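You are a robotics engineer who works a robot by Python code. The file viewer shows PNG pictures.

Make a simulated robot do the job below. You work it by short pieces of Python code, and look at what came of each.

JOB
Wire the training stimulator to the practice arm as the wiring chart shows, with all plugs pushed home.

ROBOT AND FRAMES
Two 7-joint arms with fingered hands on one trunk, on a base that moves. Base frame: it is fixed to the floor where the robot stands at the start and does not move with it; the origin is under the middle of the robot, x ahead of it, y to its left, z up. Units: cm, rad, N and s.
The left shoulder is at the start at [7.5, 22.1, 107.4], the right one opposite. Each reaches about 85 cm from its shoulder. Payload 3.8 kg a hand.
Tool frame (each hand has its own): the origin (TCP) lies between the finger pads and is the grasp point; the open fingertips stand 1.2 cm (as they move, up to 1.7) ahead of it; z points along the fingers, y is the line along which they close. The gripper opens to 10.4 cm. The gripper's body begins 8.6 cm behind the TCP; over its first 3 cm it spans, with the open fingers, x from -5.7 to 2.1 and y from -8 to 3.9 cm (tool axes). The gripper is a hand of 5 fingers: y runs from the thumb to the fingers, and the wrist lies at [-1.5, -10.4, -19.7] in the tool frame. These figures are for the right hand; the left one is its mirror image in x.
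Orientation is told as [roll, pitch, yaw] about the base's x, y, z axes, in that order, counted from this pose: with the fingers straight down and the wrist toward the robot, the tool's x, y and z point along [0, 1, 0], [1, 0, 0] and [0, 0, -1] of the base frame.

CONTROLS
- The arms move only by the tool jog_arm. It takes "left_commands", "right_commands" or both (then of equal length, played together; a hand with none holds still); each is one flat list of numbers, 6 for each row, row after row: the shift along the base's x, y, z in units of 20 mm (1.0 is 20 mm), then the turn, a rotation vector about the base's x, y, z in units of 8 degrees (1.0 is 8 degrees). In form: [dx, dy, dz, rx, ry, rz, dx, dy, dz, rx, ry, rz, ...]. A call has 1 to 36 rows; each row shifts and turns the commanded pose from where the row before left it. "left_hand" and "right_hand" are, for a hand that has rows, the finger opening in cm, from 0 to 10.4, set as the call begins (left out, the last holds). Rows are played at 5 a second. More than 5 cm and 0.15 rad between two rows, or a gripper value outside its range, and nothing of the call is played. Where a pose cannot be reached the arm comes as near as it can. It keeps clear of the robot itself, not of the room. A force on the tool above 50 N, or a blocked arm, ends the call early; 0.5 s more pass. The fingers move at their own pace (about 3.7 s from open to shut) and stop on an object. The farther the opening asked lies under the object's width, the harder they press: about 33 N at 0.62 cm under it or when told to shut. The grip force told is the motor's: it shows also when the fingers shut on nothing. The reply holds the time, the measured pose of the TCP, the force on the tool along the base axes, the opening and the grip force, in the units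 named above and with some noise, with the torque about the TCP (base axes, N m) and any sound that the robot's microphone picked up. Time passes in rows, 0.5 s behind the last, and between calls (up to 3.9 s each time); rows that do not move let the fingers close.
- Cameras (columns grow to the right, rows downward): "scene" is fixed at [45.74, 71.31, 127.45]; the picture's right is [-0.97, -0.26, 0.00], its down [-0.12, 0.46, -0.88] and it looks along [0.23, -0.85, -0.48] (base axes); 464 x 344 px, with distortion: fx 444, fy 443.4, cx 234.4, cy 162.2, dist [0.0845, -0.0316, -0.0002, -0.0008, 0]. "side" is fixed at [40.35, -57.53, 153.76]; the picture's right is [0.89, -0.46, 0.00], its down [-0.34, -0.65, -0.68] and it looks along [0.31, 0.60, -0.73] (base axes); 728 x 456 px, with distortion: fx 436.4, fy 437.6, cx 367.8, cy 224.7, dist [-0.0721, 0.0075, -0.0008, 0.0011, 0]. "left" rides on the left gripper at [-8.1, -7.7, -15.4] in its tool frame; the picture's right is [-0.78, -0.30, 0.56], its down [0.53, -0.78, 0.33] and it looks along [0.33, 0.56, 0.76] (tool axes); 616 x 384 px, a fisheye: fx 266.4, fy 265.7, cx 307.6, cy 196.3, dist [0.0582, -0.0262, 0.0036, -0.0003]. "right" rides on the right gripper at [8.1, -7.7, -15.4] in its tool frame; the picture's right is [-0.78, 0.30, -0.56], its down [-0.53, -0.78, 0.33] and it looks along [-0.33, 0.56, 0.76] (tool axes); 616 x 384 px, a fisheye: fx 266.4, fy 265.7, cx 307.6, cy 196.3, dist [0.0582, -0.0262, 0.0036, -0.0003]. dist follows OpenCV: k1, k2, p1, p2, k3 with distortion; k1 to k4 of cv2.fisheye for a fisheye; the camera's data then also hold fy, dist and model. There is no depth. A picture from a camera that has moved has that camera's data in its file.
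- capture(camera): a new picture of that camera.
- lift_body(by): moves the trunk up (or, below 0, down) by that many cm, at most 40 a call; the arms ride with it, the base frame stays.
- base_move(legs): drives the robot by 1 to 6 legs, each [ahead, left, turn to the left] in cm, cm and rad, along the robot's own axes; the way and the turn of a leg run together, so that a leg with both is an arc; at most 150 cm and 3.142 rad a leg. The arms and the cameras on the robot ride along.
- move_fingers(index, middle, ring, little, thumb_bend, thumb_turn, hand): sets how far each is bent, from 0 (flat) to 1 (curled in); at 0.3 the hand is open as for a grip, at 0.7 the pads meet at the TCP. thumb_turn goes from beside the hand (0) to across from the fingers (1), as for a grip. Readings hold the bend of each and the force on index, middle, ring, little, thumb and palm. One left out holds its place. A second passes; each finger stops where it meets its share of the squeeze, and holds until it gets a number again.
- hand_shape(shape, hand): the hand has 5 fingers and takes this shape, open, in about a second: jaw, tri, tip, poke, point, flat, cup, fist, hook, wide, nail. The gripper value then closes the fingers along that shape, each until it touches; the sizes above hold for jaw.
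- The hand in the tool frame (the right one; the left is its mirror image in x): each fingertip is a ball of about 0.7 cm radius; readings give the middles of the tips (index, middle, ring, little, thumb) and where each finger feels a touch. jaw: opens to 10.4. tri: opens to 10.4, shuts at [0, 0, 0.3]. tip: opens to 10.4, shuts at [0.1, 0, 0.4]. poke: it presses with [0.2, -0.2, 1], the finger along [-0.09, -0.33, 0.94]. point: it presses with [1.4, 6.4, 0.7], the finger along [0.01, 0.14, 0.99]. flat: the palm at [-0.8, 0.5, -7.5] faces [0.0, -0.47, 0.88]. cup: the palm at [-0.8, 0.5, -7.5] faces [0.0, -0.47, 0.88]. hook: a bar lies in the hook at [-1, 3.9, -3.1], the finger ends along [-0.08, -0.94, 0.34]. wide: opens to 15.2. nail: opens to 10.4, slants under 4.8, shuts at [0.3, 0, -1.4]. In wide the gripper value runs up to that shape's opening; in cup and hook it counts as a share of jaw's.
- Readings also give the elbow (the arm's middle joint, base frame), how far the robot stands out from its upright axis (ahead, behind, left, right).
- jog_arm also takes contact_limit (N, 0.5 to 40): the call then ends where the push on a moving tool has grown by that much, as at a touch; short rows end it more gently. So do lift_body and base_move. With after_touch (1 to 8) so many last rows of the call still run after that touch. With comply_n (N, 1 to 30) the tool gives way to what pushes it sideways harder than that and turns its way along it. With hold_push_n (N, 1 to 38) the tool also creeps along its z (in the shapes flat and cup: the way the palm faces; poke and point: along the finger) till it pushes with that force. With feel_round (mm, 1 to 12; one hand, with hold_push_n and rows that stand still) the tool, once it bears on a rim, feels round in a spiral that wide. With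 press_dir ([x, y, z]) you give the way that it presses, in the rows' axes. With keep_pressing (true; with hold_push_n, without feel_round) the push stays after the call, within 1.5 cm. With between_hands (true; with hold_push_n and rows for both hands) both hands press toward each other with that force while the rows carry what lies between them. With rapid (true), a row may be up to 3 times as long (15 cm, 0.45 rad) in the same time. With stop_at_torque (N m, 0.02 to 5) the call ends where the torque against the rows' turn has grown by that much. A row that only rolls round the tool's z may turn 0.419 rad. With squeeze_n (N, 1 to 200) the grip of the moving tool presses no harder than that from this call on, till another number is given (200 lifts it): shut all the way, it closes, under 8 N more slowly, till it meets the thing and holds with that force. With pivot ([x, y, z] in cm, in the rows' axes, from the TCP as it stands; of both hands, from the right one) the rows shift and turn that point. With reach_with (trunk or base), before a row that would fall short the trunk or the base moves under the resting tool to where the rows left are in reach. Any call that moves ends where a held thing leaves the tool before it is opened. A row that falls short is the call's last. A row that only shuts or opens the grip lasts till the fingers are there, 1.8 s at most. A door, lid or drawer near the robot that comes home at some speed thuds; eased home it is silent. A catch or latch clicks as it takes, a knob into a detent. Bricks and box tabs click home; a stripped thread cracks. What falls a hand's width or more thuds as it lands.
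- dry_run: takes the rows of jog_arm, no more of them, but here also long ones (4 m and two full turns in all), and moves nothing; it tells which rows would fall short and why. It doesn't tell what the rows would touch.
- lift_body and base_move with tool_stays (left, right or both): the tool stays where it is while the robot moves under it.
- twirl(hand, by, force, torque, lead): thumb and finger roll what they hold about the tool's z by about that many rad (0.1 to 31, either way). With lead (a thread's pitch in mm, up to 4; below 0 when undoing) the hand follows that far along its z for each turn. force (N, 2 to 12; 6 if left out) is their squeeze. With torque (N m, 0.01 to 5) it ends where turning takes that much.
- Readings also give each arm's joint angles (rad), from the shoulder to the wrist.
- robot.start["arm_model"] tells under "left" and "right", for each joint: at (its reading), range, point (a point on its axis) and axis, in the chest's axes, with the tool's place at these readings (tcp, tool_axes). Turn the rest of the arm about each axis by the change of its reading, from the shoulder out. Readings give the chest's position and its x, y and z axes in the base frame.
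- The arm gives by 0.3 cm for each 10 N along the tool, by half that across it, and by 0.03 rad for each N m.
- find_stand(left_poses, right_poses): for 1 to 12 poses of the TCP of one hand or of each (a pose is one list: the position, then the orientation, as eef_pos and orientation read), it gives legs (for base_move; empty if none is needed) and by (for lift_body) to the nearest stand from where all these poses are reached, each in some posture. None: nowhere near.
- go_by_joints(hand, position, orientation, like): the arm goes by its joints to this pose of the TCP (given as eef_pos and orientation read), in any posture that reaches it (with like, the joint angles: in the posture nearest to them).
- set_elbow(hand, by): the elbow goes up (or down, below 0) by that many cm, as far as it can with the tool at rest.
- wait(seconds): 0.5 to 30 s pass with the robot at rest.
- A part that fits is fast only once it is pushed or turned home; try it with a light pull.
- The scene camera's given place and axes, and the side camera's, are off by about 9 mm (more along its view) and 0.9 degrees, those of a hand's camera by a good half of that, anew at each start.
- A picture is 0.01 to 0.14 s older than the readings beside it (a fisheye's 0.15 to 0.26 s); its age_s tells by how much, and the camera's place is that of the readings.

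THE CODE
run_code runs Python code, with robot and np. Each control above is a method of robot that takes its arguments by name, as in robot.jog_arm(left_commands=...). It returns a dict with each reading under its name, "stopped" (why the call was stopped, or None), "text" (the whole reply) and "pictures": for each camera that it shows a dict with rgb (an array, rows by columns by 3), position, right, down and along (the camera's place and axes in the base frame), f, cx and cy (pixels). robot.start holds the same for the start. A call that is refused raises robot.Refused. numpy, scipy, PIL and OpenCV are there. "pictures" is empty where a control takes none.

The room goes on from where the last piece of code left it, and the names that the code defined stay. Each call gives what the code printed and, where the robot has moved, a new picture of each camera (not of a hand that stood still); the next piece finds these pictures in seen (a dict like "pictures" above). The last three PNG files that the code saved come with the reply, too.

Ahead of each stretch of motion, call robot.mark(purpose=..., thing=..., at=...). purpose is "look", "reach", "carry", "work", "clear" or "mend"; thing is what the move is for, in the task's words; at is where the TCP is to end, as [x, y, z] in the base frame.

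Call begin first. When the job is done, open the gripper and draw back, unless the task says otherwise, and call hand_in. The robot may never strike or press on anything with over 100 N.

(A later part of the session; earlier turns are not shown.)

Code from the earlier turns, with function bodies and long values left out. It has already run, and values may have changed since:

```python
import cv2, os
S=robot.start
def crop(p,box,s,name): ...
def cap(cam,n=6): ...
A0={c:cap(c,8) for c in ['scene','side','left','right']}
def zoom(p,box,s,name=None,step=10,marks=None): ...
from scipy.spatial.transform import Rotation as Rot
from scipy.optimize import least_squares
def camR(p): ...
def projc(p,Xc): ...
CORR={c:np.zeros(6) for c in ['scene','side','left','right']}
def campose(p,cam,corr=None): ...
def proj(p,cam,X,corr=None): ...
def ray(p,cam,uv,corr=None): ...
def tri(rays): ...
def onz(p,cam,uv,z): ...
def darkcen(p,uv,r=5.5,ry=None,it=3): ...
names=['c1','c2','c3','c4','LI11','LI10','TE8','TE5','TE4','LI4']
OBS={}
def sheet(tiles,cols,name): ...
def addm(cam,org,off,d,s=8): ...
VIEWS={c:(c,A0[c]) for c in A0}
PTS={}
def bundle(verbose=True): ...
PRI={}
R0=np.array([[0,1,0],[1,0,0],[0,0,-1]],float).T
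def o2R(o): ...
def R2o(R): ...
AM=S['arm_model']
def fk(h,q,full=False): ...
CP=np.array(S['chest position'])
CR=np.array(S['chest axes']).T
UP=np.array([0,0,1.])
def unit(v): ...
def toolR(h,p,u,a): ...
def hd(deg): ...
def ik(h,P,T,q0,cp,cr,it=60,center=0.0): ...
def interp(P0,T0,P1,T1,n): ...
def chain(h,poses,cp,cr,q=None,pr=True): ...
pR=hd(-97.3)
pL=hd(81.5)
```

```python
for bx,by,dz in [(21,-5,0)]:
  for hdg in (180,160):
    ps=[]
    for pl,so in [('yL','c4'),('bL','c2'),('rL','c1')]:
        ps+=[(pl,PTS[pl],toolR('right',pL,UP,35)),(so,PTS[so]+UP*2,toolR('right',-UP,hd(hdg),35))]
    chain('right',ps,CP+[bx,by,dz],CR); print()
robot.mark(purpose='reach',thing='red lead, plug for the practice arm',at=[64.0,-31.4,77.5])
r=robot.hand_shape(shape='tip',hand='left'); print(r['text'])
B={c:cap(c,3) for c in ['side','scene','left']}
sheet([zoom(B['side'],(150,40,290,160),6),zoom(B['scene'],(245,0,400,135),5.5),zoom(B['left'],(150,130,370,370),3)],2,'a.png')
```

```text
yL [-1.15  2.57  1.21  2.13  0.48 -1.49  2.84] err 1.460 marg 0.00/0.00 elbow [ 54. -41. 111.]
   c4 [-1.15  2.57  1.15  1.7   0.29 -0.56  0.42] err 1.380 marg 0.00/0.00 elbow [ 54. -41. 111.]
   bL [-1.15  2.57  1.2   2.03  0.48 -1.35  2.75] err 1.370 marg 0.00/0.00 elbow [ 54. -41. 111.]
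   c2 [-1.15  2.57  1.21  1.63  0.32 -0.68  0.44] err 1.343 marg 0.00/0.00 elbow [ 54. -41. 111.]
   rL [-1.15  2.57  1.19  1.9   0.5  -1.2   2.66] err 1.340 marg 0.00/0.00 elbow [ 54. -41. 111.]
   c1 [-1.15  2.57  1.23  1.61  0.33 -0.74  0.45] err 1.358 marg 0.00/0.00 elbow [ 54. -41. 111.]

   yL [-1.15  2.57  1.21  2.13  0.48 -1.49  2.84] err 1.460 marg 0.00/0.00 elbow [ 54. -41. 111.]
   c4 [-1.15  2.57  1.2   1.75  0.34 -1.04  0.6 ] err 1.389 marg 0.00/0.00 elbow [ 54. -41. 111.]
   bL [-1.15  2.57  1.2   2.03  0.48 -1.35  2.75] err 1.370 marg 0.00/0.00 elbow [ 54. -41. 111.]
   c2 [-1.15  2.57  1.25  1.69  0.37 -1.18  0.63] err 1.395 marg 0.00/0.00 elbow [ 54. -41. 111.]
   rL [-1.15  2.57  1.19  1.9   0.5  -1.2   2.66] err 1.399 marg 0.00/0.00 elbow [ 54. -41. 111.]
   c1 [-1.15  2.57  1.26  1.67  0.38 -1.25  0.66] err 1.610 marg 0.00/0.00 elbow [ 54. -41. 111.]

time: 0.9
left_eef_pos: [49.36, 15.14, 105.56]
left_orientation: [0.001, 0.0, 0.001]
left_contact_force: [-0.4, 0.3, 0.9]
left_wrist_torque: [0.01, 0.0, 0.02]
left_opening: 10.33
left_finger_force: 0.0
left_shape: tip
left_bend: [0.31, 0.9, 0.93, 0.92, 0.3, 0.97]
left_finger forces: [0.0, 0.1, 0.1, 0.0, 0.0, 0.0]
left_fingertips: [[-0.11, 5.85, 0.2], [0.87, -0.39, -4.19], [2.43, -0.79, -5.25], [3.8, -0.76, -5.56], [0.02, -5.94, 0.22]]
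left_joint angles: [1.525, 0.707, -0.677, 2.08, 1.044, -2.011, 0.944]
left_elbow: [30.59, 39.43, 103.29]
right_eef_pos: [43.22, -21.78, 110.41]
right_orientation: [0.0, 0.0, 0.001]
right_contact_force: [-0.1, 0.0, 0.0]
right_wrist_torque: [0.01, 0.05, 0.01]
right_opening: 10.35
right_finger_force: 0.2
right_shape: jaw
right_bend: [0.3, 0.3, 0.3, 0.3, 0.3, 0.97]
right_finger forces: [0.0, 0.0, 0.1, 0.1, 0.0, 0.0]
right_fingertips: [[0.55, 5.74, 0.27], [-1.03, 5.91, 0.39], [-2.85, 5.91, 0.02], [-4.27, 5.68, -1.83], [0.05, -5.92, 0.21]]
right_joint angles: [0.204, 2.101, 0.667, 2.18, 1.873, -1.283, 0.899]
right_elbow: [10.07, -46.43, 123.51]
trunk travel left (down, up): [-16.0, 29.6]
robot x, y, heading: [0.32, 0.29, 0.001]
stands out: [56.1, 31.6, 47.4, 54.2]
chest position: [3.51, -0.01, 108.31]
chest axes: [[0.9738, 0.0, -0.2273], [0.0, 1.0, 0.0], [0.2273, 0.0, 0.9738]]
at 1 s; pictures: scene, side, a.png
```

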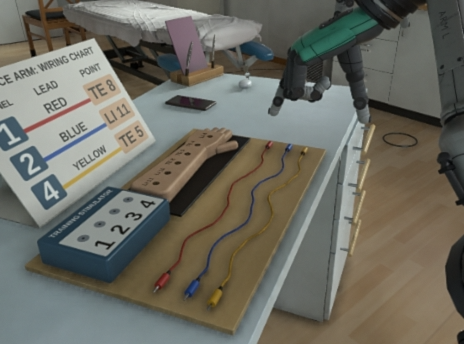

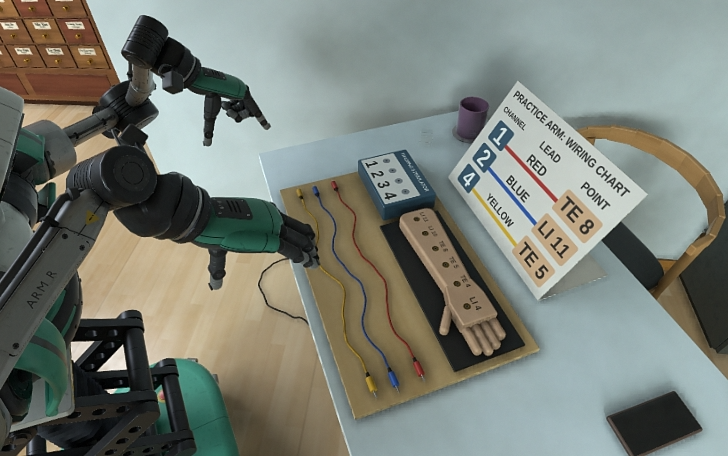

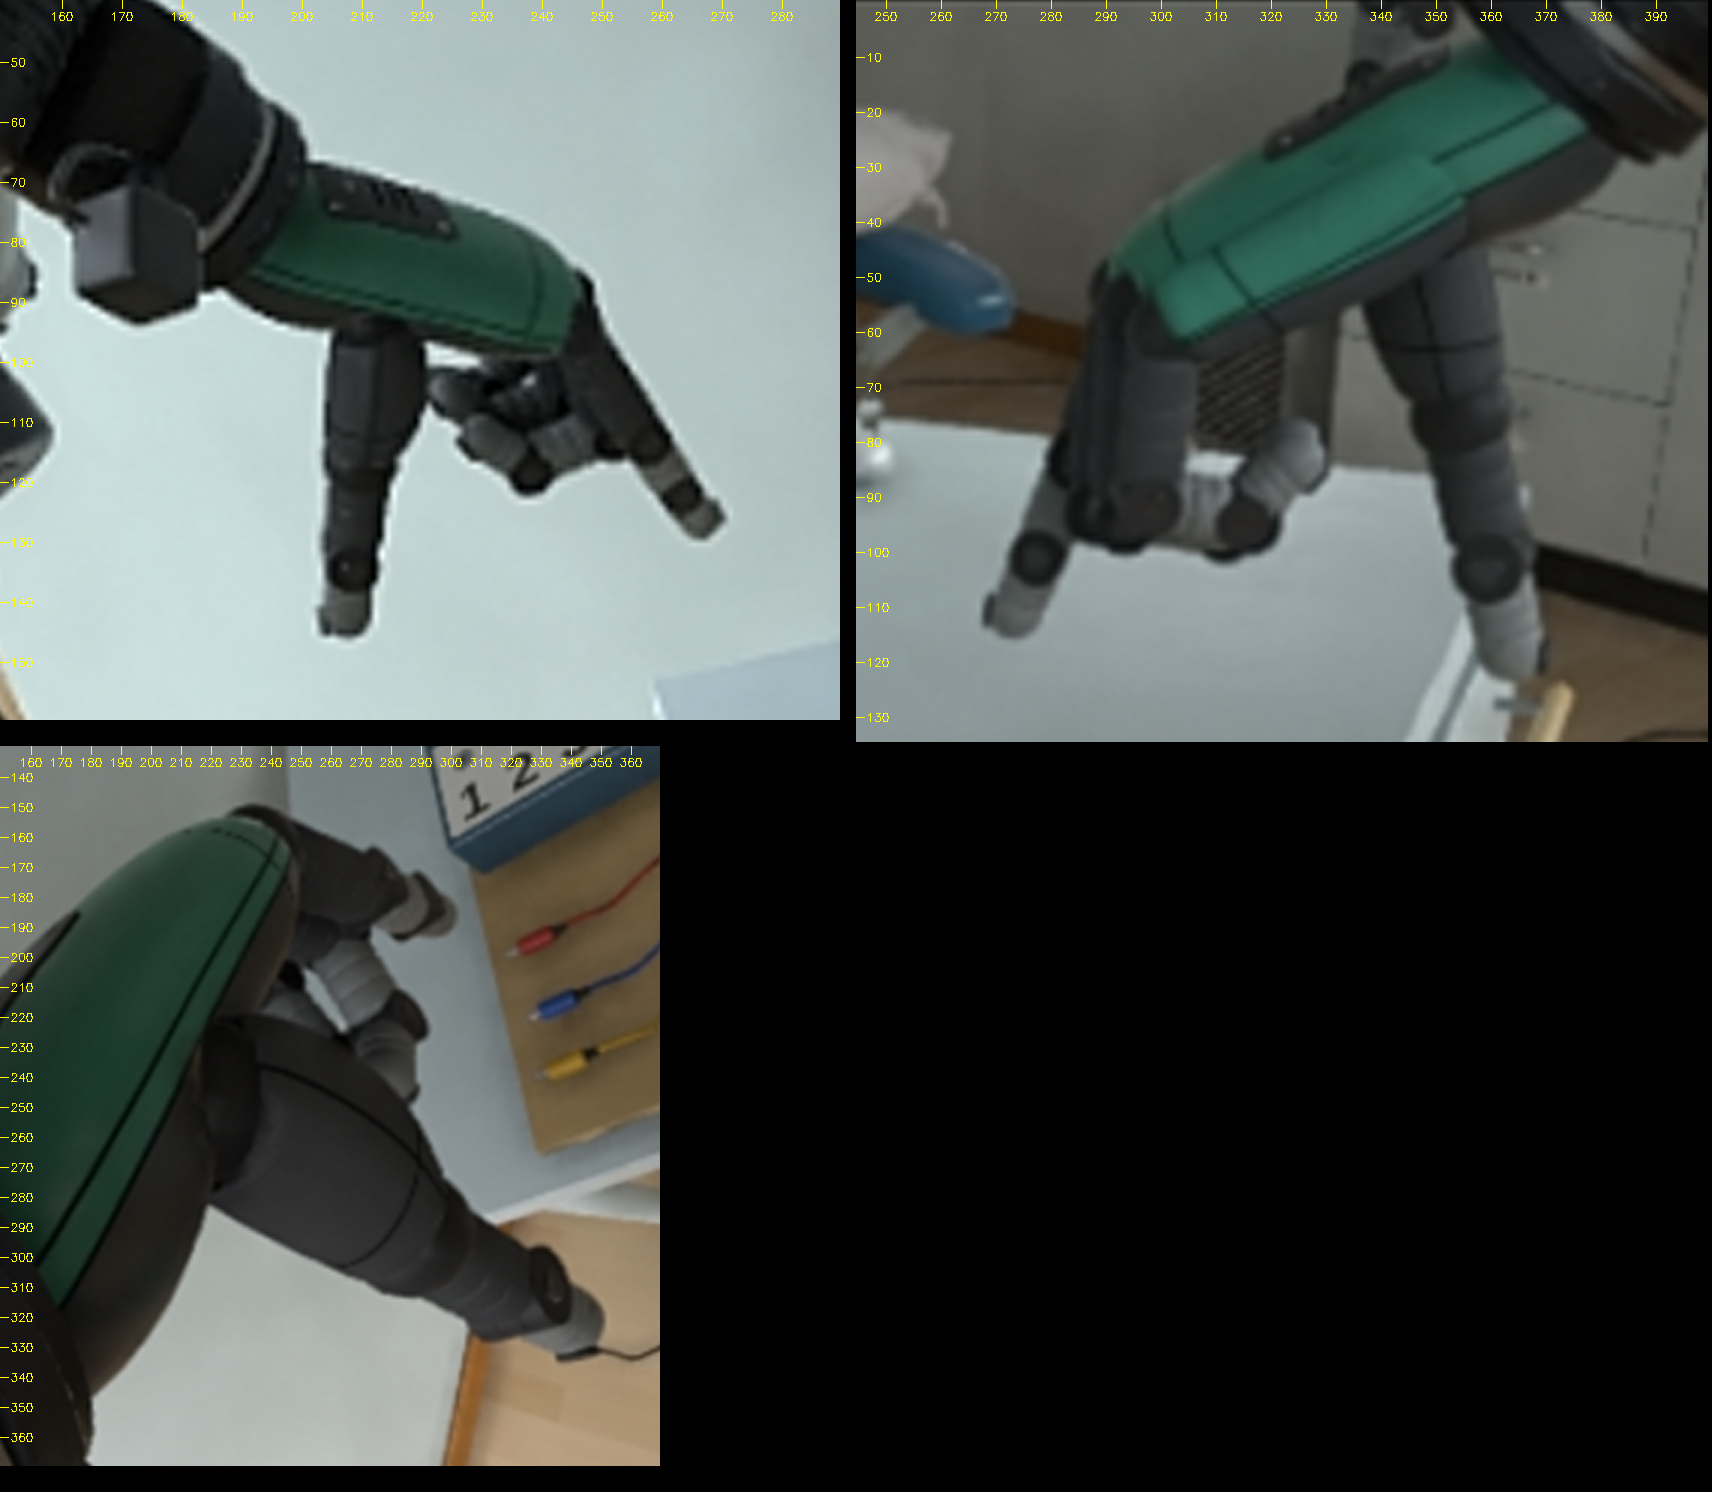

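```python
robot.mark(purpose='reach',thing='red lead, plug for the practice arm',at=[64.0,-31.4,77.5])
r=robot.base_move(legs=[[21,-5,0]]); print(r['text'])
LAST=r
A1={c:cap(c,6) for c in ['left','right']}
allp=np.array([PTS[n] for n in PTS])
sheet([zoom(A1[c],(0,0,616,384),2.5,None,50,proj(A1[c],c,allp)) for c in A1],1,'a.png')
```

```text
time: 3.4
left_eef_pos: [70.7, 9.95, 105.55]
left_orientation: [0.0, 0.0, -0.003]
left_contact_force: [0.0, 0.4, -0.1]
left_wrist_torque: [-0.04, -0.01, 0.02]
left_opening: 10.4
left_finger_force: 0.0
left_shape: tip
left_bend: [0.3, 0.93, 0.95, 0.96, 0.3, 0.97]
left_finger forces: [0.0, 0.1, 0.1, 0.0, 0.1, 0.0]
left_fingertips: [[-0.16, 5.76, 0.18], [0.99, -0.4, -4.69], [2.4, -0.62, -5.51], [3.68, -0.7, -6.06], [0.04, -6.04, 0.27]]
left_joint angles: [1.525, 0.707, -0.677, 2.08, 1.044, -2.009, 0.944]
left_elbow: [52.0, 34.51, 103.4]
right_eef_pos: [64.57, -27.09, 110.39]
right_orientation: [0.0, 0.0, -0.003]
right_contact_force: [-0.8, -0.2, -0.4]
right_wrist_torque: [0.01, 0.0, 0.04]
right_opening: 10.35
right_finger_force: 0.0
right_shape: jaw
right_bend: [0.3, 0.3, 0.3, 0.3, 0.3, 0.97]
right_finger forces: [0.0, 0.0, 0.0, 0.0, 0.0, 0.0]
right_fingertips: [[0.55, 5.74, 0.27], [-1.03, 5.91, 0.39], [-2.85, 5.91, 0.02], [-4.27, 5.68, -1.83], [0.05, -5.92, 0.21]]
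right_joint angles: [0.204, 2.101, 0.667, 2.18, 1.873, -1.283, 0.899]
right_elbow: [31.43, -51.37, 123.79]
trunk travel left (down, up): [-16.0, 29.6]
robot x, y, heading: [21.55, -5.16, -0.007]
stands out: [56.1, 37.8, 47.4, 54.2]
chest position: [24.92, -4.94, 108.36]
chest axes: [[0.974, -0.0039, -0.2264], [0.0039, 1.0, -0.0003], [0.2264, -0.0006, 0.974]]
at 3 s; pictures: scene, right, left, side, a.png
```

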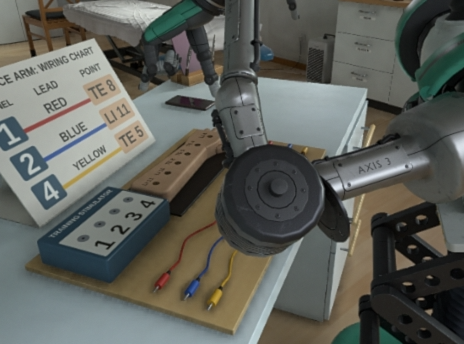

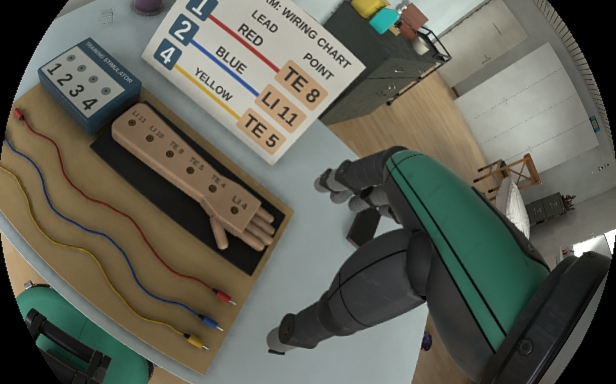

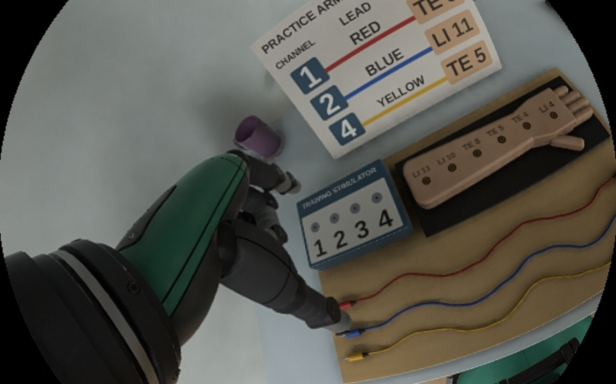

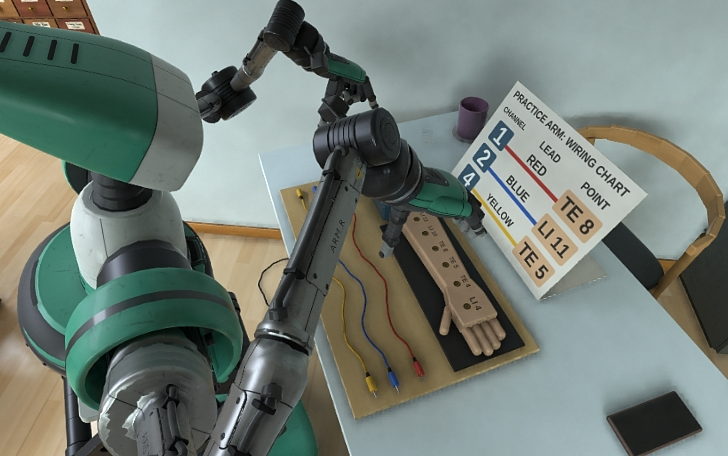

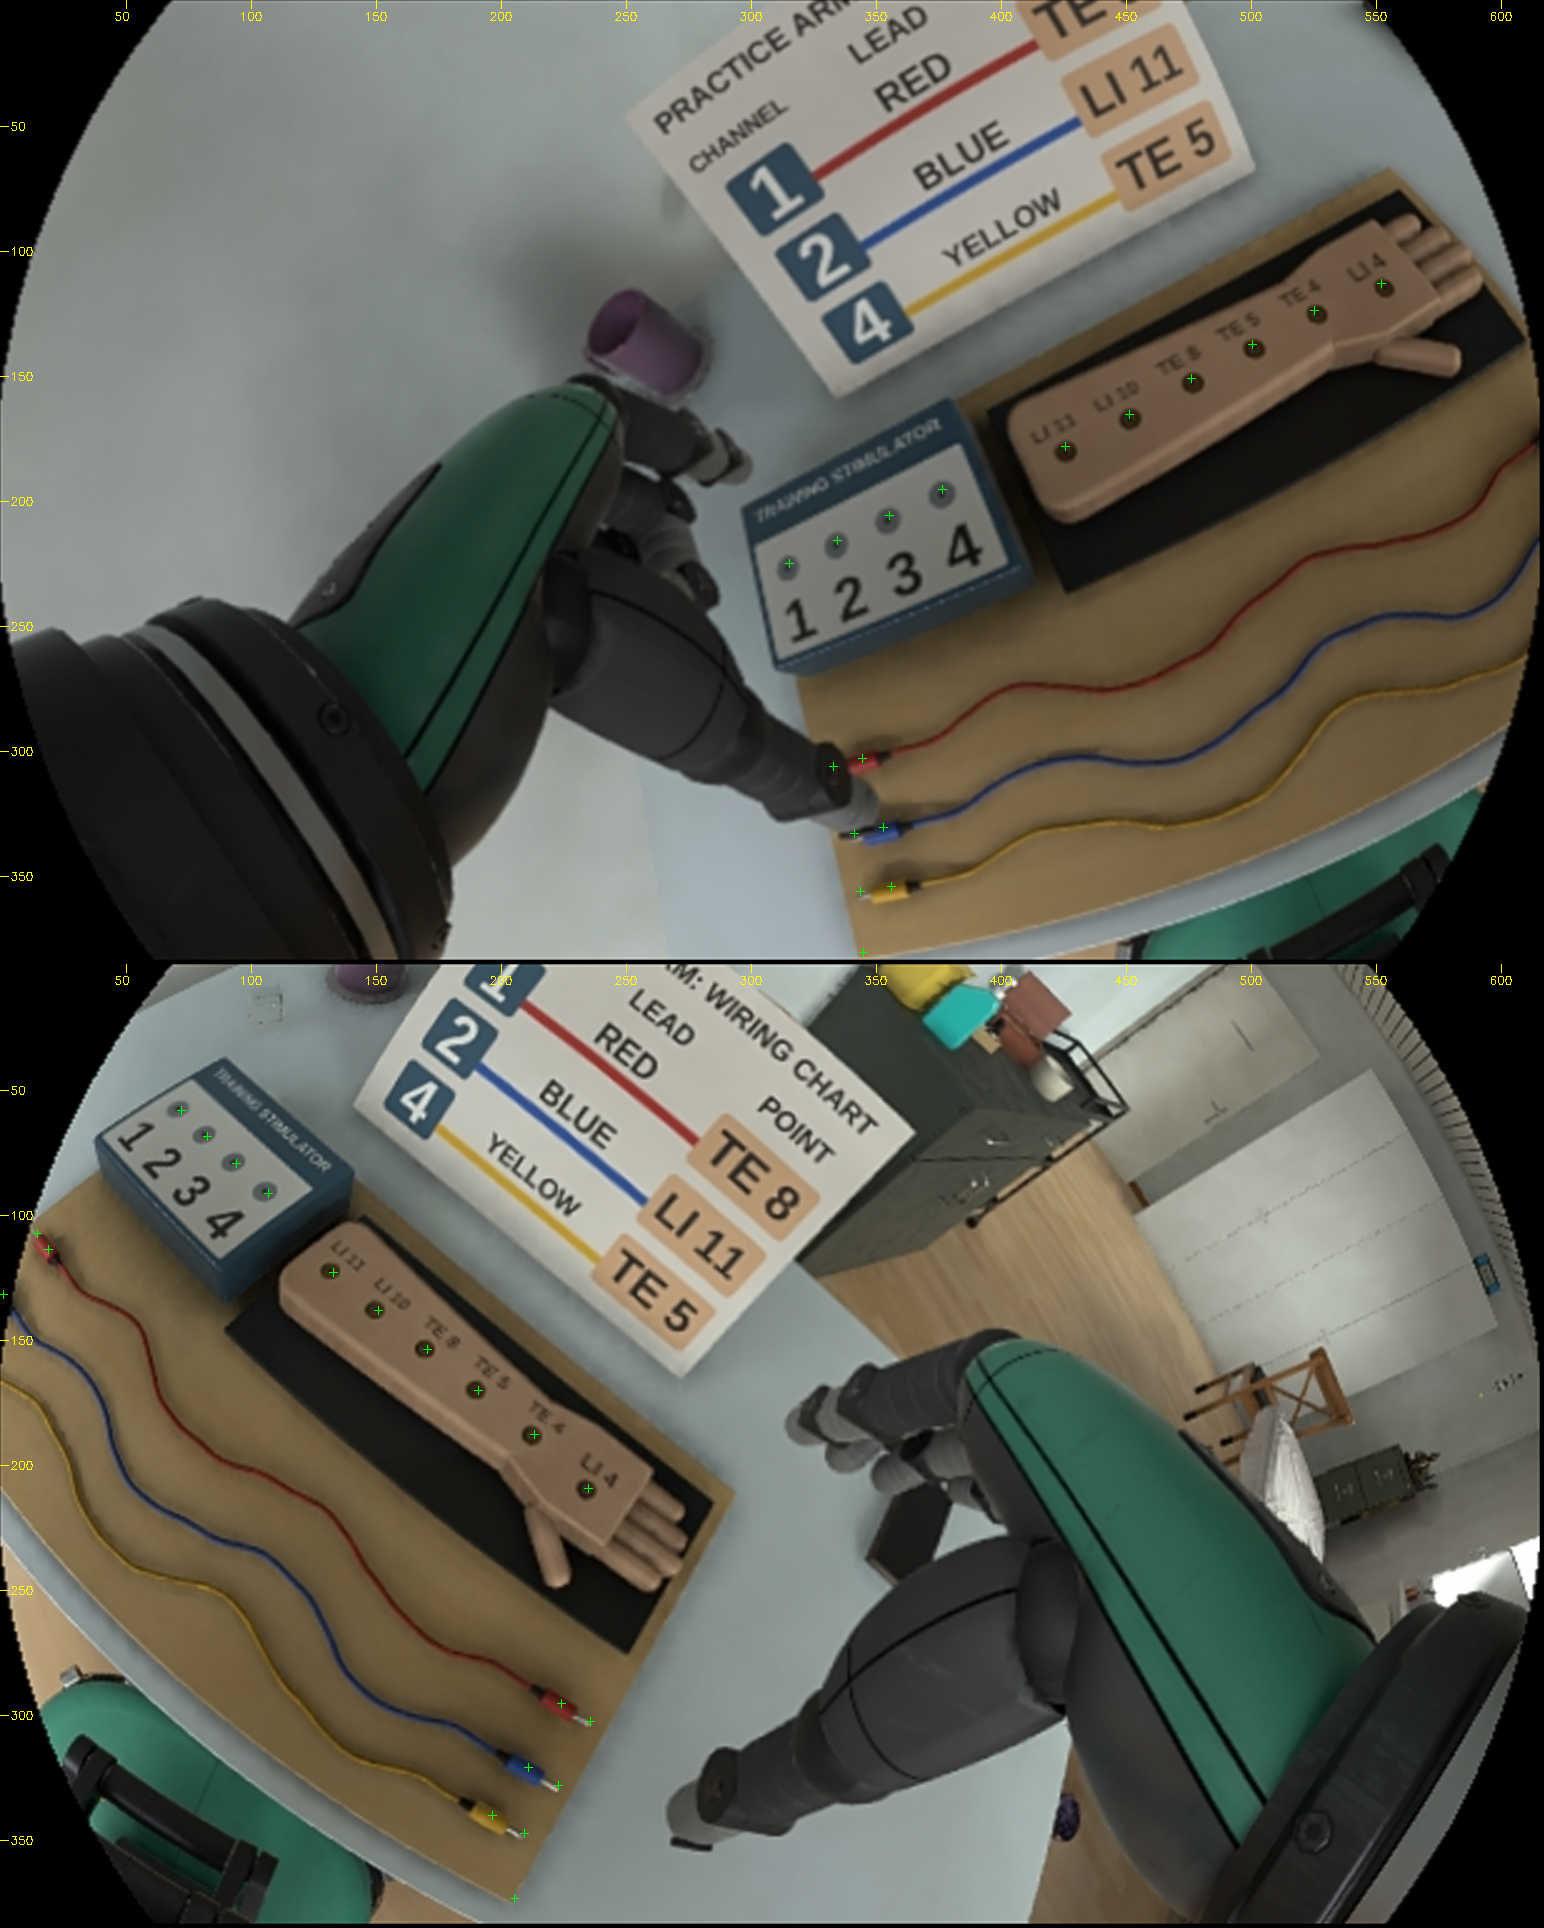

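```python
from scipy.ndimage import map_coordinates, gaussian_filter
def ortho(p,cam,C,half=1.6,res=0.04,corr=None):
    s=np.arange(-half,half+1e-6,res); Y,X=np.meshgrid(-s,-s)   # rows: x decreasing, cols: y decreasing
    Pw=np.stack([C[0]+X,C[1]+Y,np.full_like(X,C[2])],-1)
    uv=proj(p,cam,Pw.reshape(-1,3),corr).reshape(len(s),len(s),2).astype(np.float32)
    return cv2.remap(p['rgb'],uv[...,0],uv[...,1],cv2.INTER_CUBIC),Pw
def findsock(p,cam,n):
    C=PTS[n].copy()
    for it in range(4):
        o,Pw=ortho(p,cam,C); gq=o.astype(float).mean(2); d=np.linalg.norm(Pw-C,axis=2); m=d<1.25
        bg=np.percentile(gq[m],80); lo=np.percentile(gq[m],18)
        w=np.clip((bg-gq)/(bg-lo)-0.25,0,0.5)*m
        C=(Pw*w[...,None]).sum((0,1))/w.sum()
    return proj(p,cam,C)[0],C-PTS[n],np.sqrt(w.sum()/0.5*0.04**2/np.pi)
def colscore(rgb,col):
    f=rgb.astype(float)+6; R_,G_,B_=f[...,0],f[...,1],f[...,2]; s=R_+G_+B_
    if col=='r': return (R_-G_*1.0)/s-0.4*np.maximum(G_-B_,0)/s
    if col=='b': return (B_-R_)/s
    return (0.5*(R_+G_)-B_)/255
def findplug(p,cam,n):
    C=PTS[n].copy(); ax=unit((PTS[n+'t']-PTS[n])*[1,1,0]); sd=np.cross(ax,UP)
    for it in range(4):
        o,Pw=ortho(p,cam,C,2.6,0.05); sc=colscore(o,n[0]); D=Pw-C; m=(np.abs(D@ax)<2.1)&(np.abs(D@sd)<1.6)
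        bg=np.percentile(sc[m],35); hi=np.percentile(sc[m],85)
        w=np.clip((sc-bg)/(hi-bg)-0.3,0,0.4)*m
        C=(Pw*w[...,None]).sum((0,1))/w.sum()
    return proj(p,cam,C)[0],C-PTS[n],w.sum()/0.4*0.0025
def addview(key,cam,p,ns):
    VIEWS[key]=(cam,p)
    for n in ns:
        uv,d,a=(findsock if n in names else findplug)(p,cam,n); OBS[(key,n)]=uv; print(key,n,uv,d[:2],round(a,2))
addview('l1','left',A1['left'],names+['yL']); addview('r1','right',A1['right'],names+['rR','bR','yR'])
bundle()
def tipsW(r,h): return np.array(r[h+'_eef_pos'])+np.array(r[h+'_fingertips'])@o2R(r[h+'_orientation']).T
sheet([zoom(A1['left'],(260,160,370,350),5,None,10,proj(A1['left'],'left',tipsW(LAST,'left'))),zoom(A1['right'],(255,160,365,360),5,None,10,proj(A1['right'],'right',tipsW(LAST,'right'))),zoom(A0['scene'],(255,70,380,135),5,None,10,proj(A0['scene'],'scene',tipsW(S,'left'))),zoom(A0['side'],(190,110,325,300),4,None,10,proj(A0['side'],'side',np.vstack([tipsW(S,'left'),tipsW(S,'right')])))],2,'a.png')
```

```text
l1 c1 [314.692 226.895] [-0.309  0.272] 0.93
l1 c2 [334.029 217.796] [-0.299  0.268] 0.93
l1 c3 [354.667 207.908] [-0.314  0.246] 0.93
l1 c4 [376.338 197.4  ] [-0.325  0.227] 0.94
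l1 LI11 [425.837 180.292] [-0.318  0.176] 0.74
l1 LI10 [451.614 167.195] [-0.323  0.159] 0.74
l1 TE8 [476.683 152.787] [-0.317  0.135] 0.75
l1 TE5 [501.211 139.094] [-0.329  0.104] 0.74
l1 TE4 [526.373 125.311] [-0.366  0.081] 0.74
l1 LI4 [553.198 114.748] [-0.371  0.071] 0.74
l1 yL [354.965 357.495] [-0.522  0.407] 3.29
r1 c1 [70.652 57.638] [-0.065  0.394] 0.93
r1 c2 [81.136 67.846] [-0.063  0.382] 0.95
r1 c3 [92.795 78.821] [-0.069  0.351] 0.95
r1 c4 [105.451  90.583] [-0.079  0.325] 0.96
r1 LI11 [131.56 122.32] [-0.09   0.273] 0.75
r1 LI10 [149.414 137.899] [-0.095  0.244] 0.75
r1 TE8 [169.4   153.541] [-0.093  0.205] 0.75
r1 TE5 [189.794 169.963] [-0.119  0.18 ] 0.74
r1 TE4 [212.146 188.137] [-0.168  0.151] 0.77
r1 LI4 [233.956 209.789] [-0.174  0.121] 0.76
r1 rR [222.634 295.881] [-0.209  0.198] 3.64
r1 bR [209.287 321.887] [-0.256  0.229] 3.75
r1 yR [195.304 341.943] [-0.363  0.101] 3.34
scene [ 0.776 -0.466  1.161] [ 0.509 -0.368  0.402]
side [-0.347 -0.208 -0.345] [-0.009 -0.211 -0.331]
left [-0.012 -0.001 -0.489] [ 0.237 -0.195 -0.362]
right [-0.224 -0.294  1.279] [0.274 0.004 0.563]
LI10 [81.013 -5.565 81.312] [0.295 0.238 0.324]
LI11 [81.587 -0.932 81.317] [0.295 0.239 0.324]
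LI4 [ 78.119 -25.465  81.315] [0.296 0.245 0.324]
TE4 [ 79.495 -20.145  81.313] [0.295 0.241 0.324]
TE5 [ 80.126 -15.029  81.313] [0.295 0.239 0.324]
TE8 [ 80.628 -10.292  81.312] [0.294 0.238 0.324]
bL [65.608 21.996 78.083] [0.297 0.257 0.321]
bLt [65.979 24.255 77.921] [0.299 0.26  0.331]
bR [ 58.961 -30.577  78.083] [0.292 0.25  0.322]
bRt [ 58.675 -33.086  77.923] [0.296 0.255 0.346]
c1 [84.942 19.721 82.272] [0.305 0.256 0.324]
c2 [84.407 15.607 82.274] [0.303 0.251 0.323]
c3 [83.898 11.488 82.272] [0.3   0.247 0.323]
c4 [83.379  7.375 82.275] [0.298 0.243 0.323]
kL [57.6   27.287 77.056] [0.295 0.264 0.326]
kR [ 49.972 -33.388  77.064] [0.296 0.26  0.329]
rL [70.694 21.611 78.084] [0.302 0.257 0.322]
rLt [71.066 24.05  77.915] [0.304 0.262 0.333]
rR [ 64.062 -30.927  78.087] [0.295 0.251 0.322]
rRt [ 63.761 -33.424  78.043] [0.301 0.256 0.349]
yL [61.563 22.991 78.092] [0.293 0.257 0.321]
yLt [61.955 25.321 77.96 ] [0.297 0.262 0.329]
yR [ 54.91  -29.604  78.097] [0.289 0.248 0.322]
yRt [ 54.639 -32.067  78.093] [0.293 0.253 0.345]
scene rms 0.24 worst TE4 [0.537 0.156]
side rms 0.26 worst kR [ 0.533 -0.578]
left rms 0.15 worst yLt [-0.22   0.191]
right rms 0.26 worst kR [0.167 0.81 ]
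l1 rms 0.15 worst yL [ 0.204 -0.405]
r1 rms 0.16 worst yR [-0.08  -0.383]
at 3 s; pictures: none, as the robot has not moved
```

View /workdir/runs/start0/a.png

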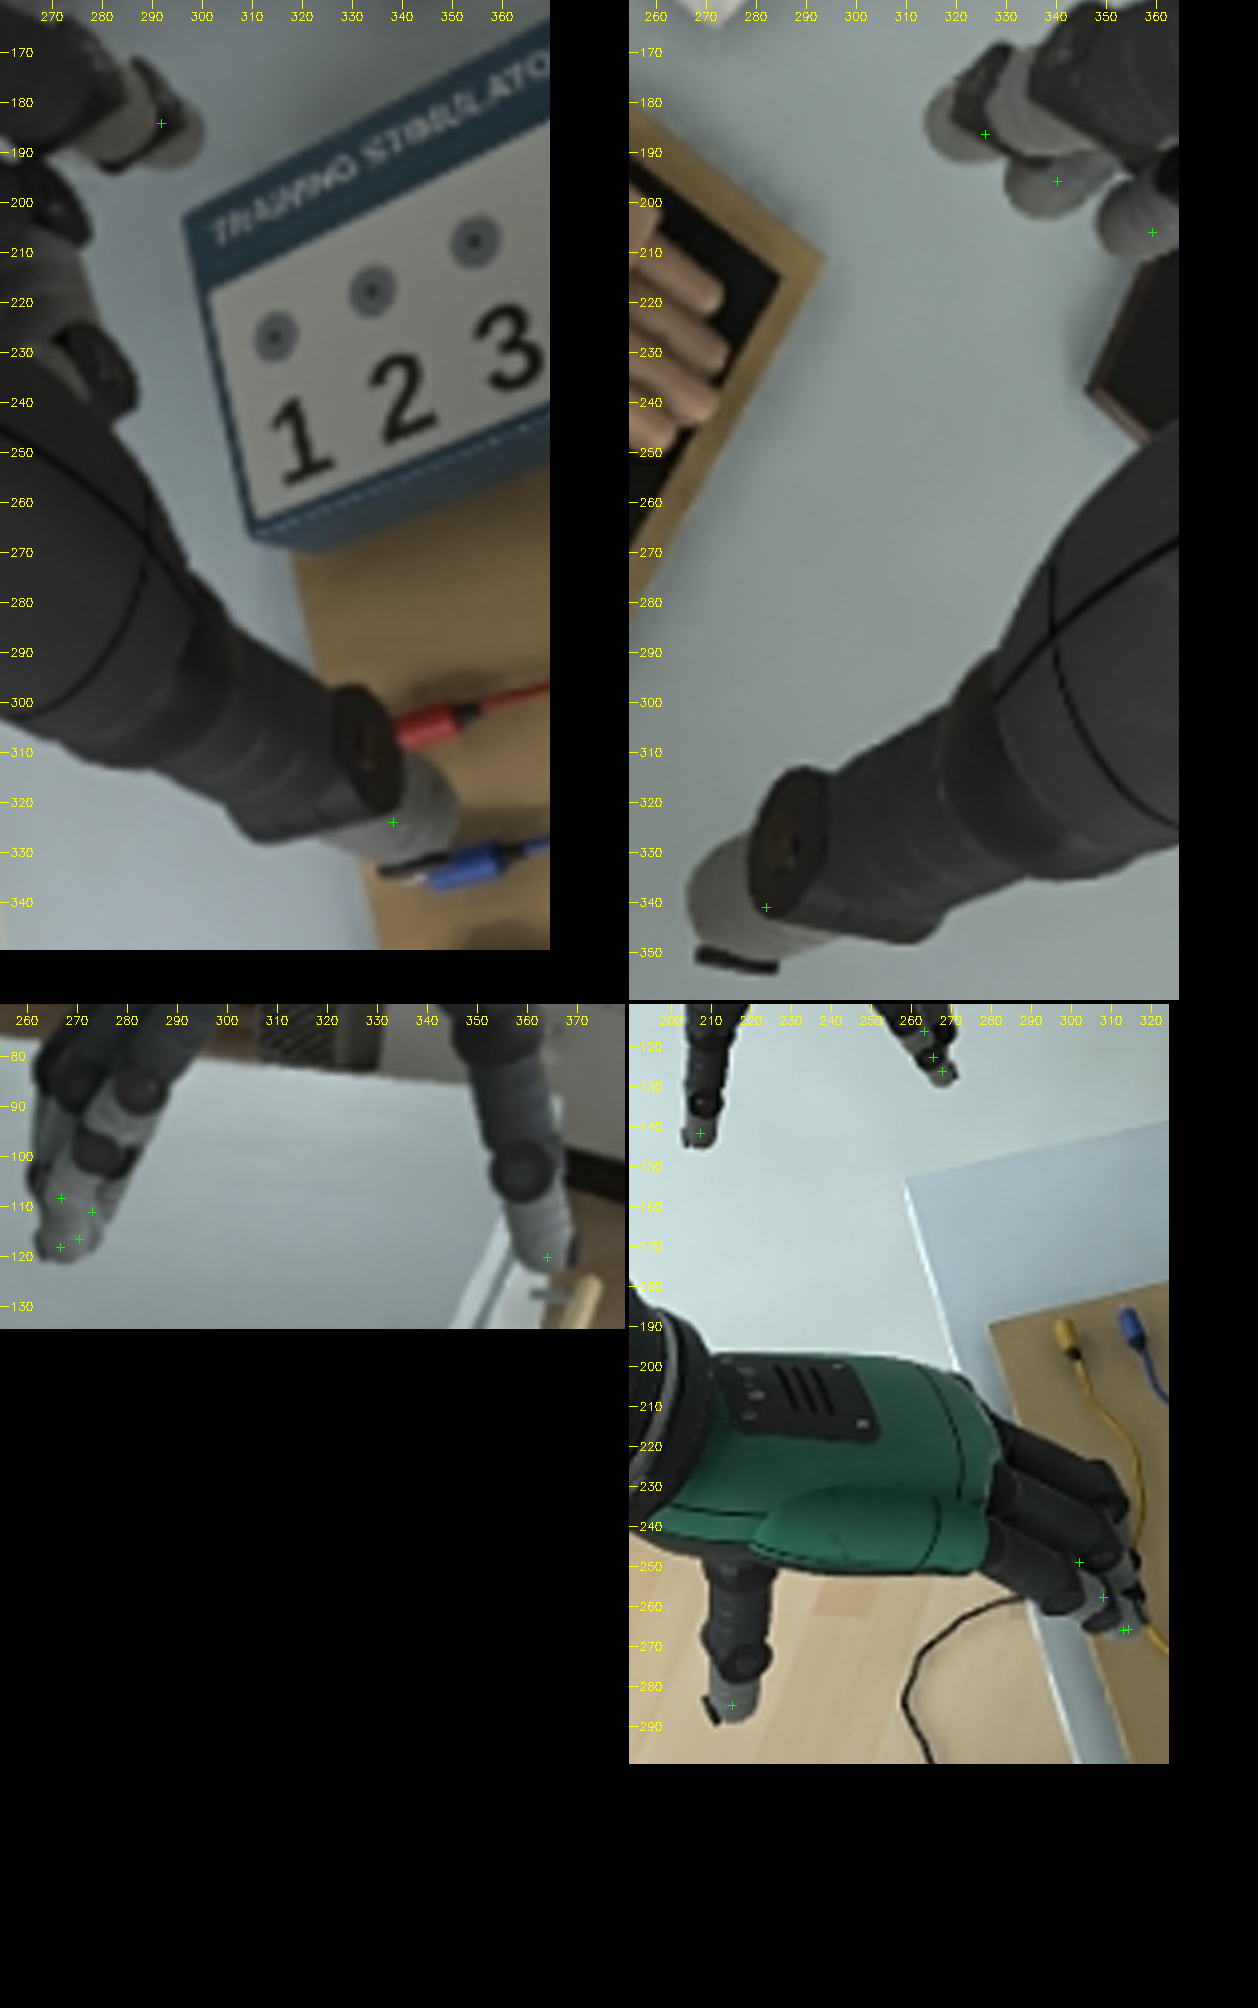

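```python
tl=tipsW(LAST,'left'); tr=tipsW(LAST,'right'); sl=tipsW(S,'left'); sr=tipsW(S,'right')
KN=[('l1',tl[0],(292.6,185.6),1.3,0),('l1',tl[4],(339.6,321.6),1.5,0),('r1',tr[0],(322.2,183.8),1.3,0),('r1',tr[1],(338,195),1.3,0),('r1',tr[2],(356.2,203.4),1.3,0),('r1',tr[4],(278.4,338.6),1.5,0),
    ('scene',sl[4],(362.2,117.4),.8,1),('side',sl[4],(207.6,142.1),.6,1),('side',sl[0],(267.6,127.1),.6,1),('side',sr[4],(216.1,284.1),.8,1)]
ODO=np.zeros(3)
def bundle(verbose=True):
    global ODO
    pn=sorted({n for (v,n) in OBS}); pn=[n for n in pn if sum((v,n) in OBS for v in VIEWS)>=2]
    cams=['scene','side','left','right']; hv=[v for v in VIEWS if VIEWS[v][0] in('left','right')]
    X0=[PTS[n] if n in PTS else tri([ray(VIEWS[v][1],VIEWS[v][0],OBS[(v,n)]) for v in VIEWS if (v,n) in OBS])[0] for n in pn]
    x0=np.concatenate([CORR[c] for c in cams]+[np.zeros(6*len(hv)),ODO]+X0)
    o=27+6*len(hv)
    def res(x,det=False):
        r=[];X=x[o:].reshape(-1,3);D={}; od=x[o-3:o]; r.append(od/[.3,.3,.004])
        Ro=cv2.Rodrigues(UP*od[2])[0]; to=np.array([od[0],od[1],0])
        for i,c in enumerate(cams):
            s=np.array([.6,.6,1.,.01,.01,.01]) if i<2 else np.array([.3,.3,.6,.0055,.0055,.0055])
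            r.append(x[6*i:6*i+6]/s)
        for j,v in enumerate(hv): r.append(x[24+6*j:30+6*j]/np.array([.03,.03,.03,.001,.001,.001]))
        for v,(c,p) in VIEWS.items():
            idx=[i for i,n in enumerate(pn) if (v,n) in OBS]; D[v]={}
            cc=x[6*cams.index(c):6*cams.index(c)+6].copy()
            if v in hv: cc+=x[24+6*hv.index(v):30+6*hv.index(v)]
            if idx:
                XX=(X[idx]-to)@Ro if v in('left','right') else X[idx]
                e=proj(p,c,XX,cc)-np.array([OBS[(v,pn[i])] for i in idx])
                sg=np.array([0.2 if pn[i] in names else 0.5 for i in idx])[:,None]
                r.append((e/sg).ravel()); D[v]={pn[i]:e[k] for k,i in enumerate(idx)}
            for k,(vv,Pk,uv,sg,pre) in enumerate(KN):
                if vv==v:
                    e=proj(p,c,Ro@Pk+to if pre else Pk,cc)[0]-uv; r.append(e/sg); D[v]['tip%d'%k]=e
        for grp,sg in [(names[:4],.02),(names[4:],.02),(['rL','bL','yL','rR','bR','yR'],.04),(['kL','kR'],.05)]:
            z=np.array([X[pn.index(n),2] for n in grp]); r.append((z-z.mean())/sg)
        for n,(val,sg) in PRI.items(): r.append((X[pn.index(n)]-val)/sg)
        return D if det else np.concatenate(r)
    s=least_squares(res,x0,loss='soft_l1',f_scale=2.5,x_scale='jac')
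    for i,c in enumerate(cams): CORR[c]=s.x[6*i:6*i+6]
    ODO=s.x[o-3:o]
    cov=np.linalg.inv(s.jac.T@s.jac); sd=np.sqrt(np.diag(cov))
    for i,n in enumerate(pn): PTS[n]=s.x[o+3*i:o+3*i+3]
    D=res(s.x,True); print('odo',ODO,'cost',s.cost)
    for c in cams: print(c,CORR[c][:3],np.degrees(CORR[c][3:]))
    for i,n in enumerate(pn):
        if verbose is True or n in verbose: print(n,PTS[n],sd[o+3*i:o+3*i+3])
    for v in D: 
        w=max(D[v],key=lambda n:np.linalg.norm(D[v][n]))
        print(v,'rms %.2f'%np.sqrt(np.mean([e@e for e in D[v].values()])),'worst',w,D[v][w])
bundle(['c1','c4','LI11','TE8','TE5','rR','bR','yR','kR','rL'])
def pose(h,r=None):
    r=r or LAST; return np.array(r[h+'_eef_pos']),o2R(r[h+'_orientation'])
def rows(P,T,ps):
    out=[]
    for P1,T1 in ps:
        out+=list((P1-P)/2)+list(np.degrees(Rot.from_matrix(T1@T.T).as_rotvec())/8); P,T=P1,T1
    return [float(v) for v in out]
def ease(n):
    w=np.minimum(1,np.minimum(np.arange(n)+1,n-np.arange(n))/3.0); return np.cumsum(w)/w.sum()
def bez(cps,s):
    c=np.array(cps,float)
    while len(c)>1: c=c[:-1]*(1-s)+c[1:]*s
    return c[0]
def curve(P0,T0,vias,P1,T1,n,r0=0,r1=1):
    cps=[P0]+list(vias)+[P1]; ss=np.linspace(0,1,200); pp=np.array([bez(cps,s) for s in ss])
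    L=np.concatenate([[0],np.cumsum(np.linalg.norm(np.diff(pp,axis=0),axis=1)+1e-9)]); L/=L[-1]
    rv=Rot.from_matrix(T1@T0.T).as_rotvec()
    return [(bez(cps,np.interp(s,L,ss)),Rot.from_rotvec(rv*np.clip((s-r0)/(r1-r0),0,1)).as_matrix()@T0) for s in ease(n)]
Tp=toolR('left',pR,UP,35)
Pl,Tl=pose('left'); Pr,Tr=pose('right')
Tpark=Rot.from_euler('zx',[75,25],degrees=True).as_matrix()@R0
Ppark=np.array([79,-42,92.])
print('park cam',Ppark+Tpark@[8.1,-7.7,-15.4],'wrist',Ppark+Tpark@[-1.5,-10.4,-19.7])
def fakecam(h,P,T):
    p=dict(A0[h]); P0,T0=pose(h,S); M=T@T0.T
    p['position']=P+M@(A0[h]['position']-P0)
    for k in('right','down','along'): p[k]=M@A0[h][k]
    return p
print(proj(fakecam('right',Ppark,Tpark),'right',[PTS[n] for n in ['LI11','TE8','TE5','rR','yR']]))
lr=rows(Pl,Tl,curve(Pl,Tl,[PTS['rR']+[0,8,20]],PTS['rR']+UP*7,Tp,24))
rr=rows(Pr,Tr,curve(Pr,Tr,[[70,-42,106]],Ppark,Tpark,18))+[0]*36
print(robot.dry_run(left_commands=lr,right_commands=rr)['text'])
```

```text
odo [-0.226  0.142 -0.001] cost 31.366576748219206
scene [0.984 0.028 0.41 ] [ 0.667 -0.458  0.71 ]
side [-0.413 -0.209 -1.201] [-0.073 -0.181 -0.285]
left [-0.093  0.035 -0.665] [ 0.282 -0.218 -0.354]
right [-0.011 -0.165  1.115] [0.27  0.013 0.587]
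LI11 [81.707 -0.923 81.093] [0.109 0.079 0.193]
TE5 [ 80.22  -15.161  81.089] [0.113 0.065 0.193]
TE8 [ 80.73  -10.377  81.088] [0.111 0.065 0.193]
bR [ 58.839 -30.853  77.767] [0.106 0.113 0.189]
c1 [85.11  19.94  82.058] [0.124 0.144 0.195]
c4 [83.522  7.467 82.061] [0.114 0.101 0.193]
kR [ 49.757 -33.671  76.7  ] [0.125 0.14  0.193]
rL [70.743 21.887 77.769] [0.114 0.147 0.189]
rR [ 63.996 -31.214  77.773] [0.11  0.113 0.19 ]
yR [ 54.744 -29.866  77.779] [0.106 0.113 0.188]
scene rms 0.31 worst tip6 [0.727 0.675]
side rms 0.27 worst kR [ 0.657 -0.525]
left rms 0.18 worst yL [-0.201  0.299]
right rms 0.24 worst kR [0.004 0.759]
l1 rms 0.51 worst tip1 [-0.325  1.271]
r1 rms 0.54 worst tip5 [ 0.33  -1.199]
park cam [ 69.183 -53.349 103.7  ] wrist [ 77.757 -59.782 105.445]
[[258.082 124.701]
 [253.976 145.673]
 [251.359 159.229]
 [114.881 211.498]
 [ 52.146 178.958]]
right hand would fall short: row 18 (row 18: joint 1, 5 at its end (1 is at the shoulder); short by 0.4 cm and 0.017 rad; another posture of the arm reaches the last pose; with reach_with the robot looks for a place from which the rows are in reach)
left fingertips at the last pose, as now bent (base frame): [[69.9, -32.2, 84.7], [64.2, -27.8, 88.1], [64.1, -26.0, 87.9], [64.2, -24.7, 87.7], [58.2, -30.7, 84.6]]
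right fingertips at the last pose, as now bent (base frame): [[80.0, -36.6, 94.2], [81.6, -36.9, 93.9], [83.3, -37.5, 94.1], [84.7, -38.8, 95.6], [77.5, -47.1, 89.4]]
at 3 s; pictures: scene, side
```

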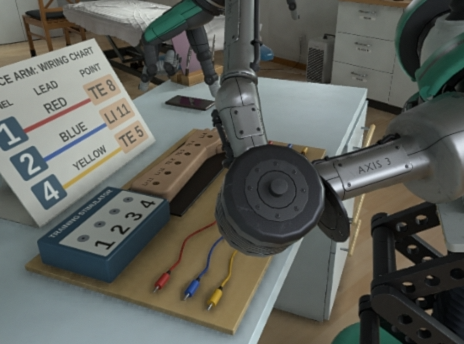

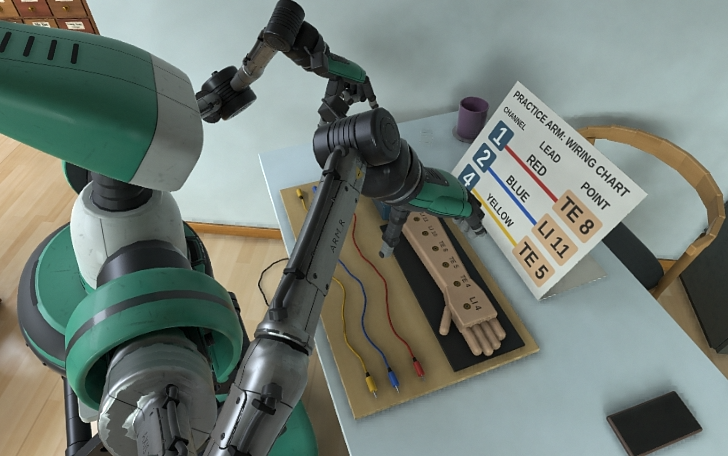

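```python
def chest(r=None):
    r=r or LAST; return np.array(r['chest position']),np.array(r['chest axes']).T
cp,cr=chest()
Tpark=Rot.from_euler('zx',[70,30],degrees=True).as_matrix()@R0
Ppark=np.array([80,-42,92.])
print('park cam',Ppark+Tpark@[8.1,-7.7,-15.4],'wrist',Ppark+Tpark@[-1.5,-10.4,-19.7])
print(proj(fakecam('right',Ppark,Tpark),'right',[PTS[n] for n in ['LI11','TE8','TE5','rR','yR']]))
q0=np.array(LAST['right_joint angles']); sols=[]
rng=np.random.default_rng(0)
for i in range(60):
    seed=[rng.uniform(.5,2.2),rng.uniform(.5,1.3),rng.uniform(.5,2.2),1.5,rng.uniform(-2,2),rng.uniform(-1.5,1.5),rng.uniform(-2,2)]
    q,e,m,el=ik('right',Ppark,Tpark,seed,cp,cr)
    if e<2e-3 and m>.2: sols.append((np.linalg.norm(q-q0),q,el))
sols.sort(key=lambda s:s[0])
for s in sols[:14]: print(round(s[0],2),s[1],s[2])
qp=sols[3][1]
for s in np.linspace(0,1,7):
    P_,T_,pts,_=fk('right',q0+(qp-q0)*s,True); print(cp+cr@P_,cp+cr@pts[3])
ps=[]
for pl,so in [('yL','c4'),('bL','c2'),('rL','c1')]:
    ps+=[(pl,PTS[pl],toolR('right',pL,UP,35)),(so,PTS[so]+UP*2,toolR('right',-UP,hd(170),35))]
chain('right',ps,cp,cr,qp)
```

```text
park cam [ 69.755 -53.567 103.104] wrist [ 77.853 -60.758 103.918]
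[[235.142 133.754]
 [232.772 154.596]
 [231.296 168.112]
 [ 98.153 233.07 ]
 [ 32.86  206.014]]
3.26 [ 1.258  0.796 -0.345  0.771  1.89  -1.786 -1.236] [ 48.193 -47.308  98.992]
4.93 [ 1.361  0.908 -0.728  0.769 -0.948  1.682  1.851] [ 47.229 -48.959 101.22 ]
5.0 [ 1.305  0.86  -0.545  0.769 -1.087  1.727  1.879] [ 47.621 -48.274 100.13 ]
5.04 [ 1.284  0.835 -0.463  0.77  -1.152  1.75   1.891] [ 47.833 -47.911  99.656]
5.06 [ 1.276  0.824 -0.428  0.769 -1.181  1.761  1.895] [ 47.941 -47.736  99.459]
[ 64.488 -26.931 110.504] [ 31.322 -51.342 123.782]
[ 76.879 -37.819 127.197] [ 29.564 -54.369 118.236]
[ 77.941 -51.457 137.92 ] [ 29.947 -56.013 112.204]
[ 77.521 -58.028 136.677] [ 32.477 -56.164 106.603]
[ 81.163 -55.677 125.26 ] [ 36.787 -54.802 102.28 ]
[ 84.077 -48.064 107.786] [ 42.197 -51.998  99.865]
[ 79.995 -41.999  92.002] [ 47.833 -47.911  99.656]
   yL [-1.15 -0.4  -1.11  2.17 -2.86  0.79  3.  ] err 1.381 marg 0.00/0.00 elbow [  4. -13. 101.]
   c4 [ 1.25  0.21 -1.27  1.59 -2.86  0.92  2.87] err 1.487 marg 0.00/0.00 elbow [ 54. -30.  93.]
   bL [-1.09 -0.4  -1.03  2.17 -2.86  0.9   3.  ] err 1.451 marg 0.00/0.00 elbow [  4. -13.  99.]
   c2 [ 1.4  -0.06 -1.42  1.26 -2.86  0.85  3.  ] err 1.091 marg 0.00/0.00 elbow [ 56. -22.  97.]
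   rL [-0.21 -0.4  -0.49  1.77 -2.86  0.86  3.  ] err 0.870 marg 0.00/0.00 elbow [ 20. -14.  83.]
   c1 [ 1.43 -0.23 -1.43  1.03 -2.86  0.8   3.  ] err 0.768 marg 0.00/0.00 elbow [ 55. -18.  98.]
at 3 s; pictures: none, as the robot has not moved
```

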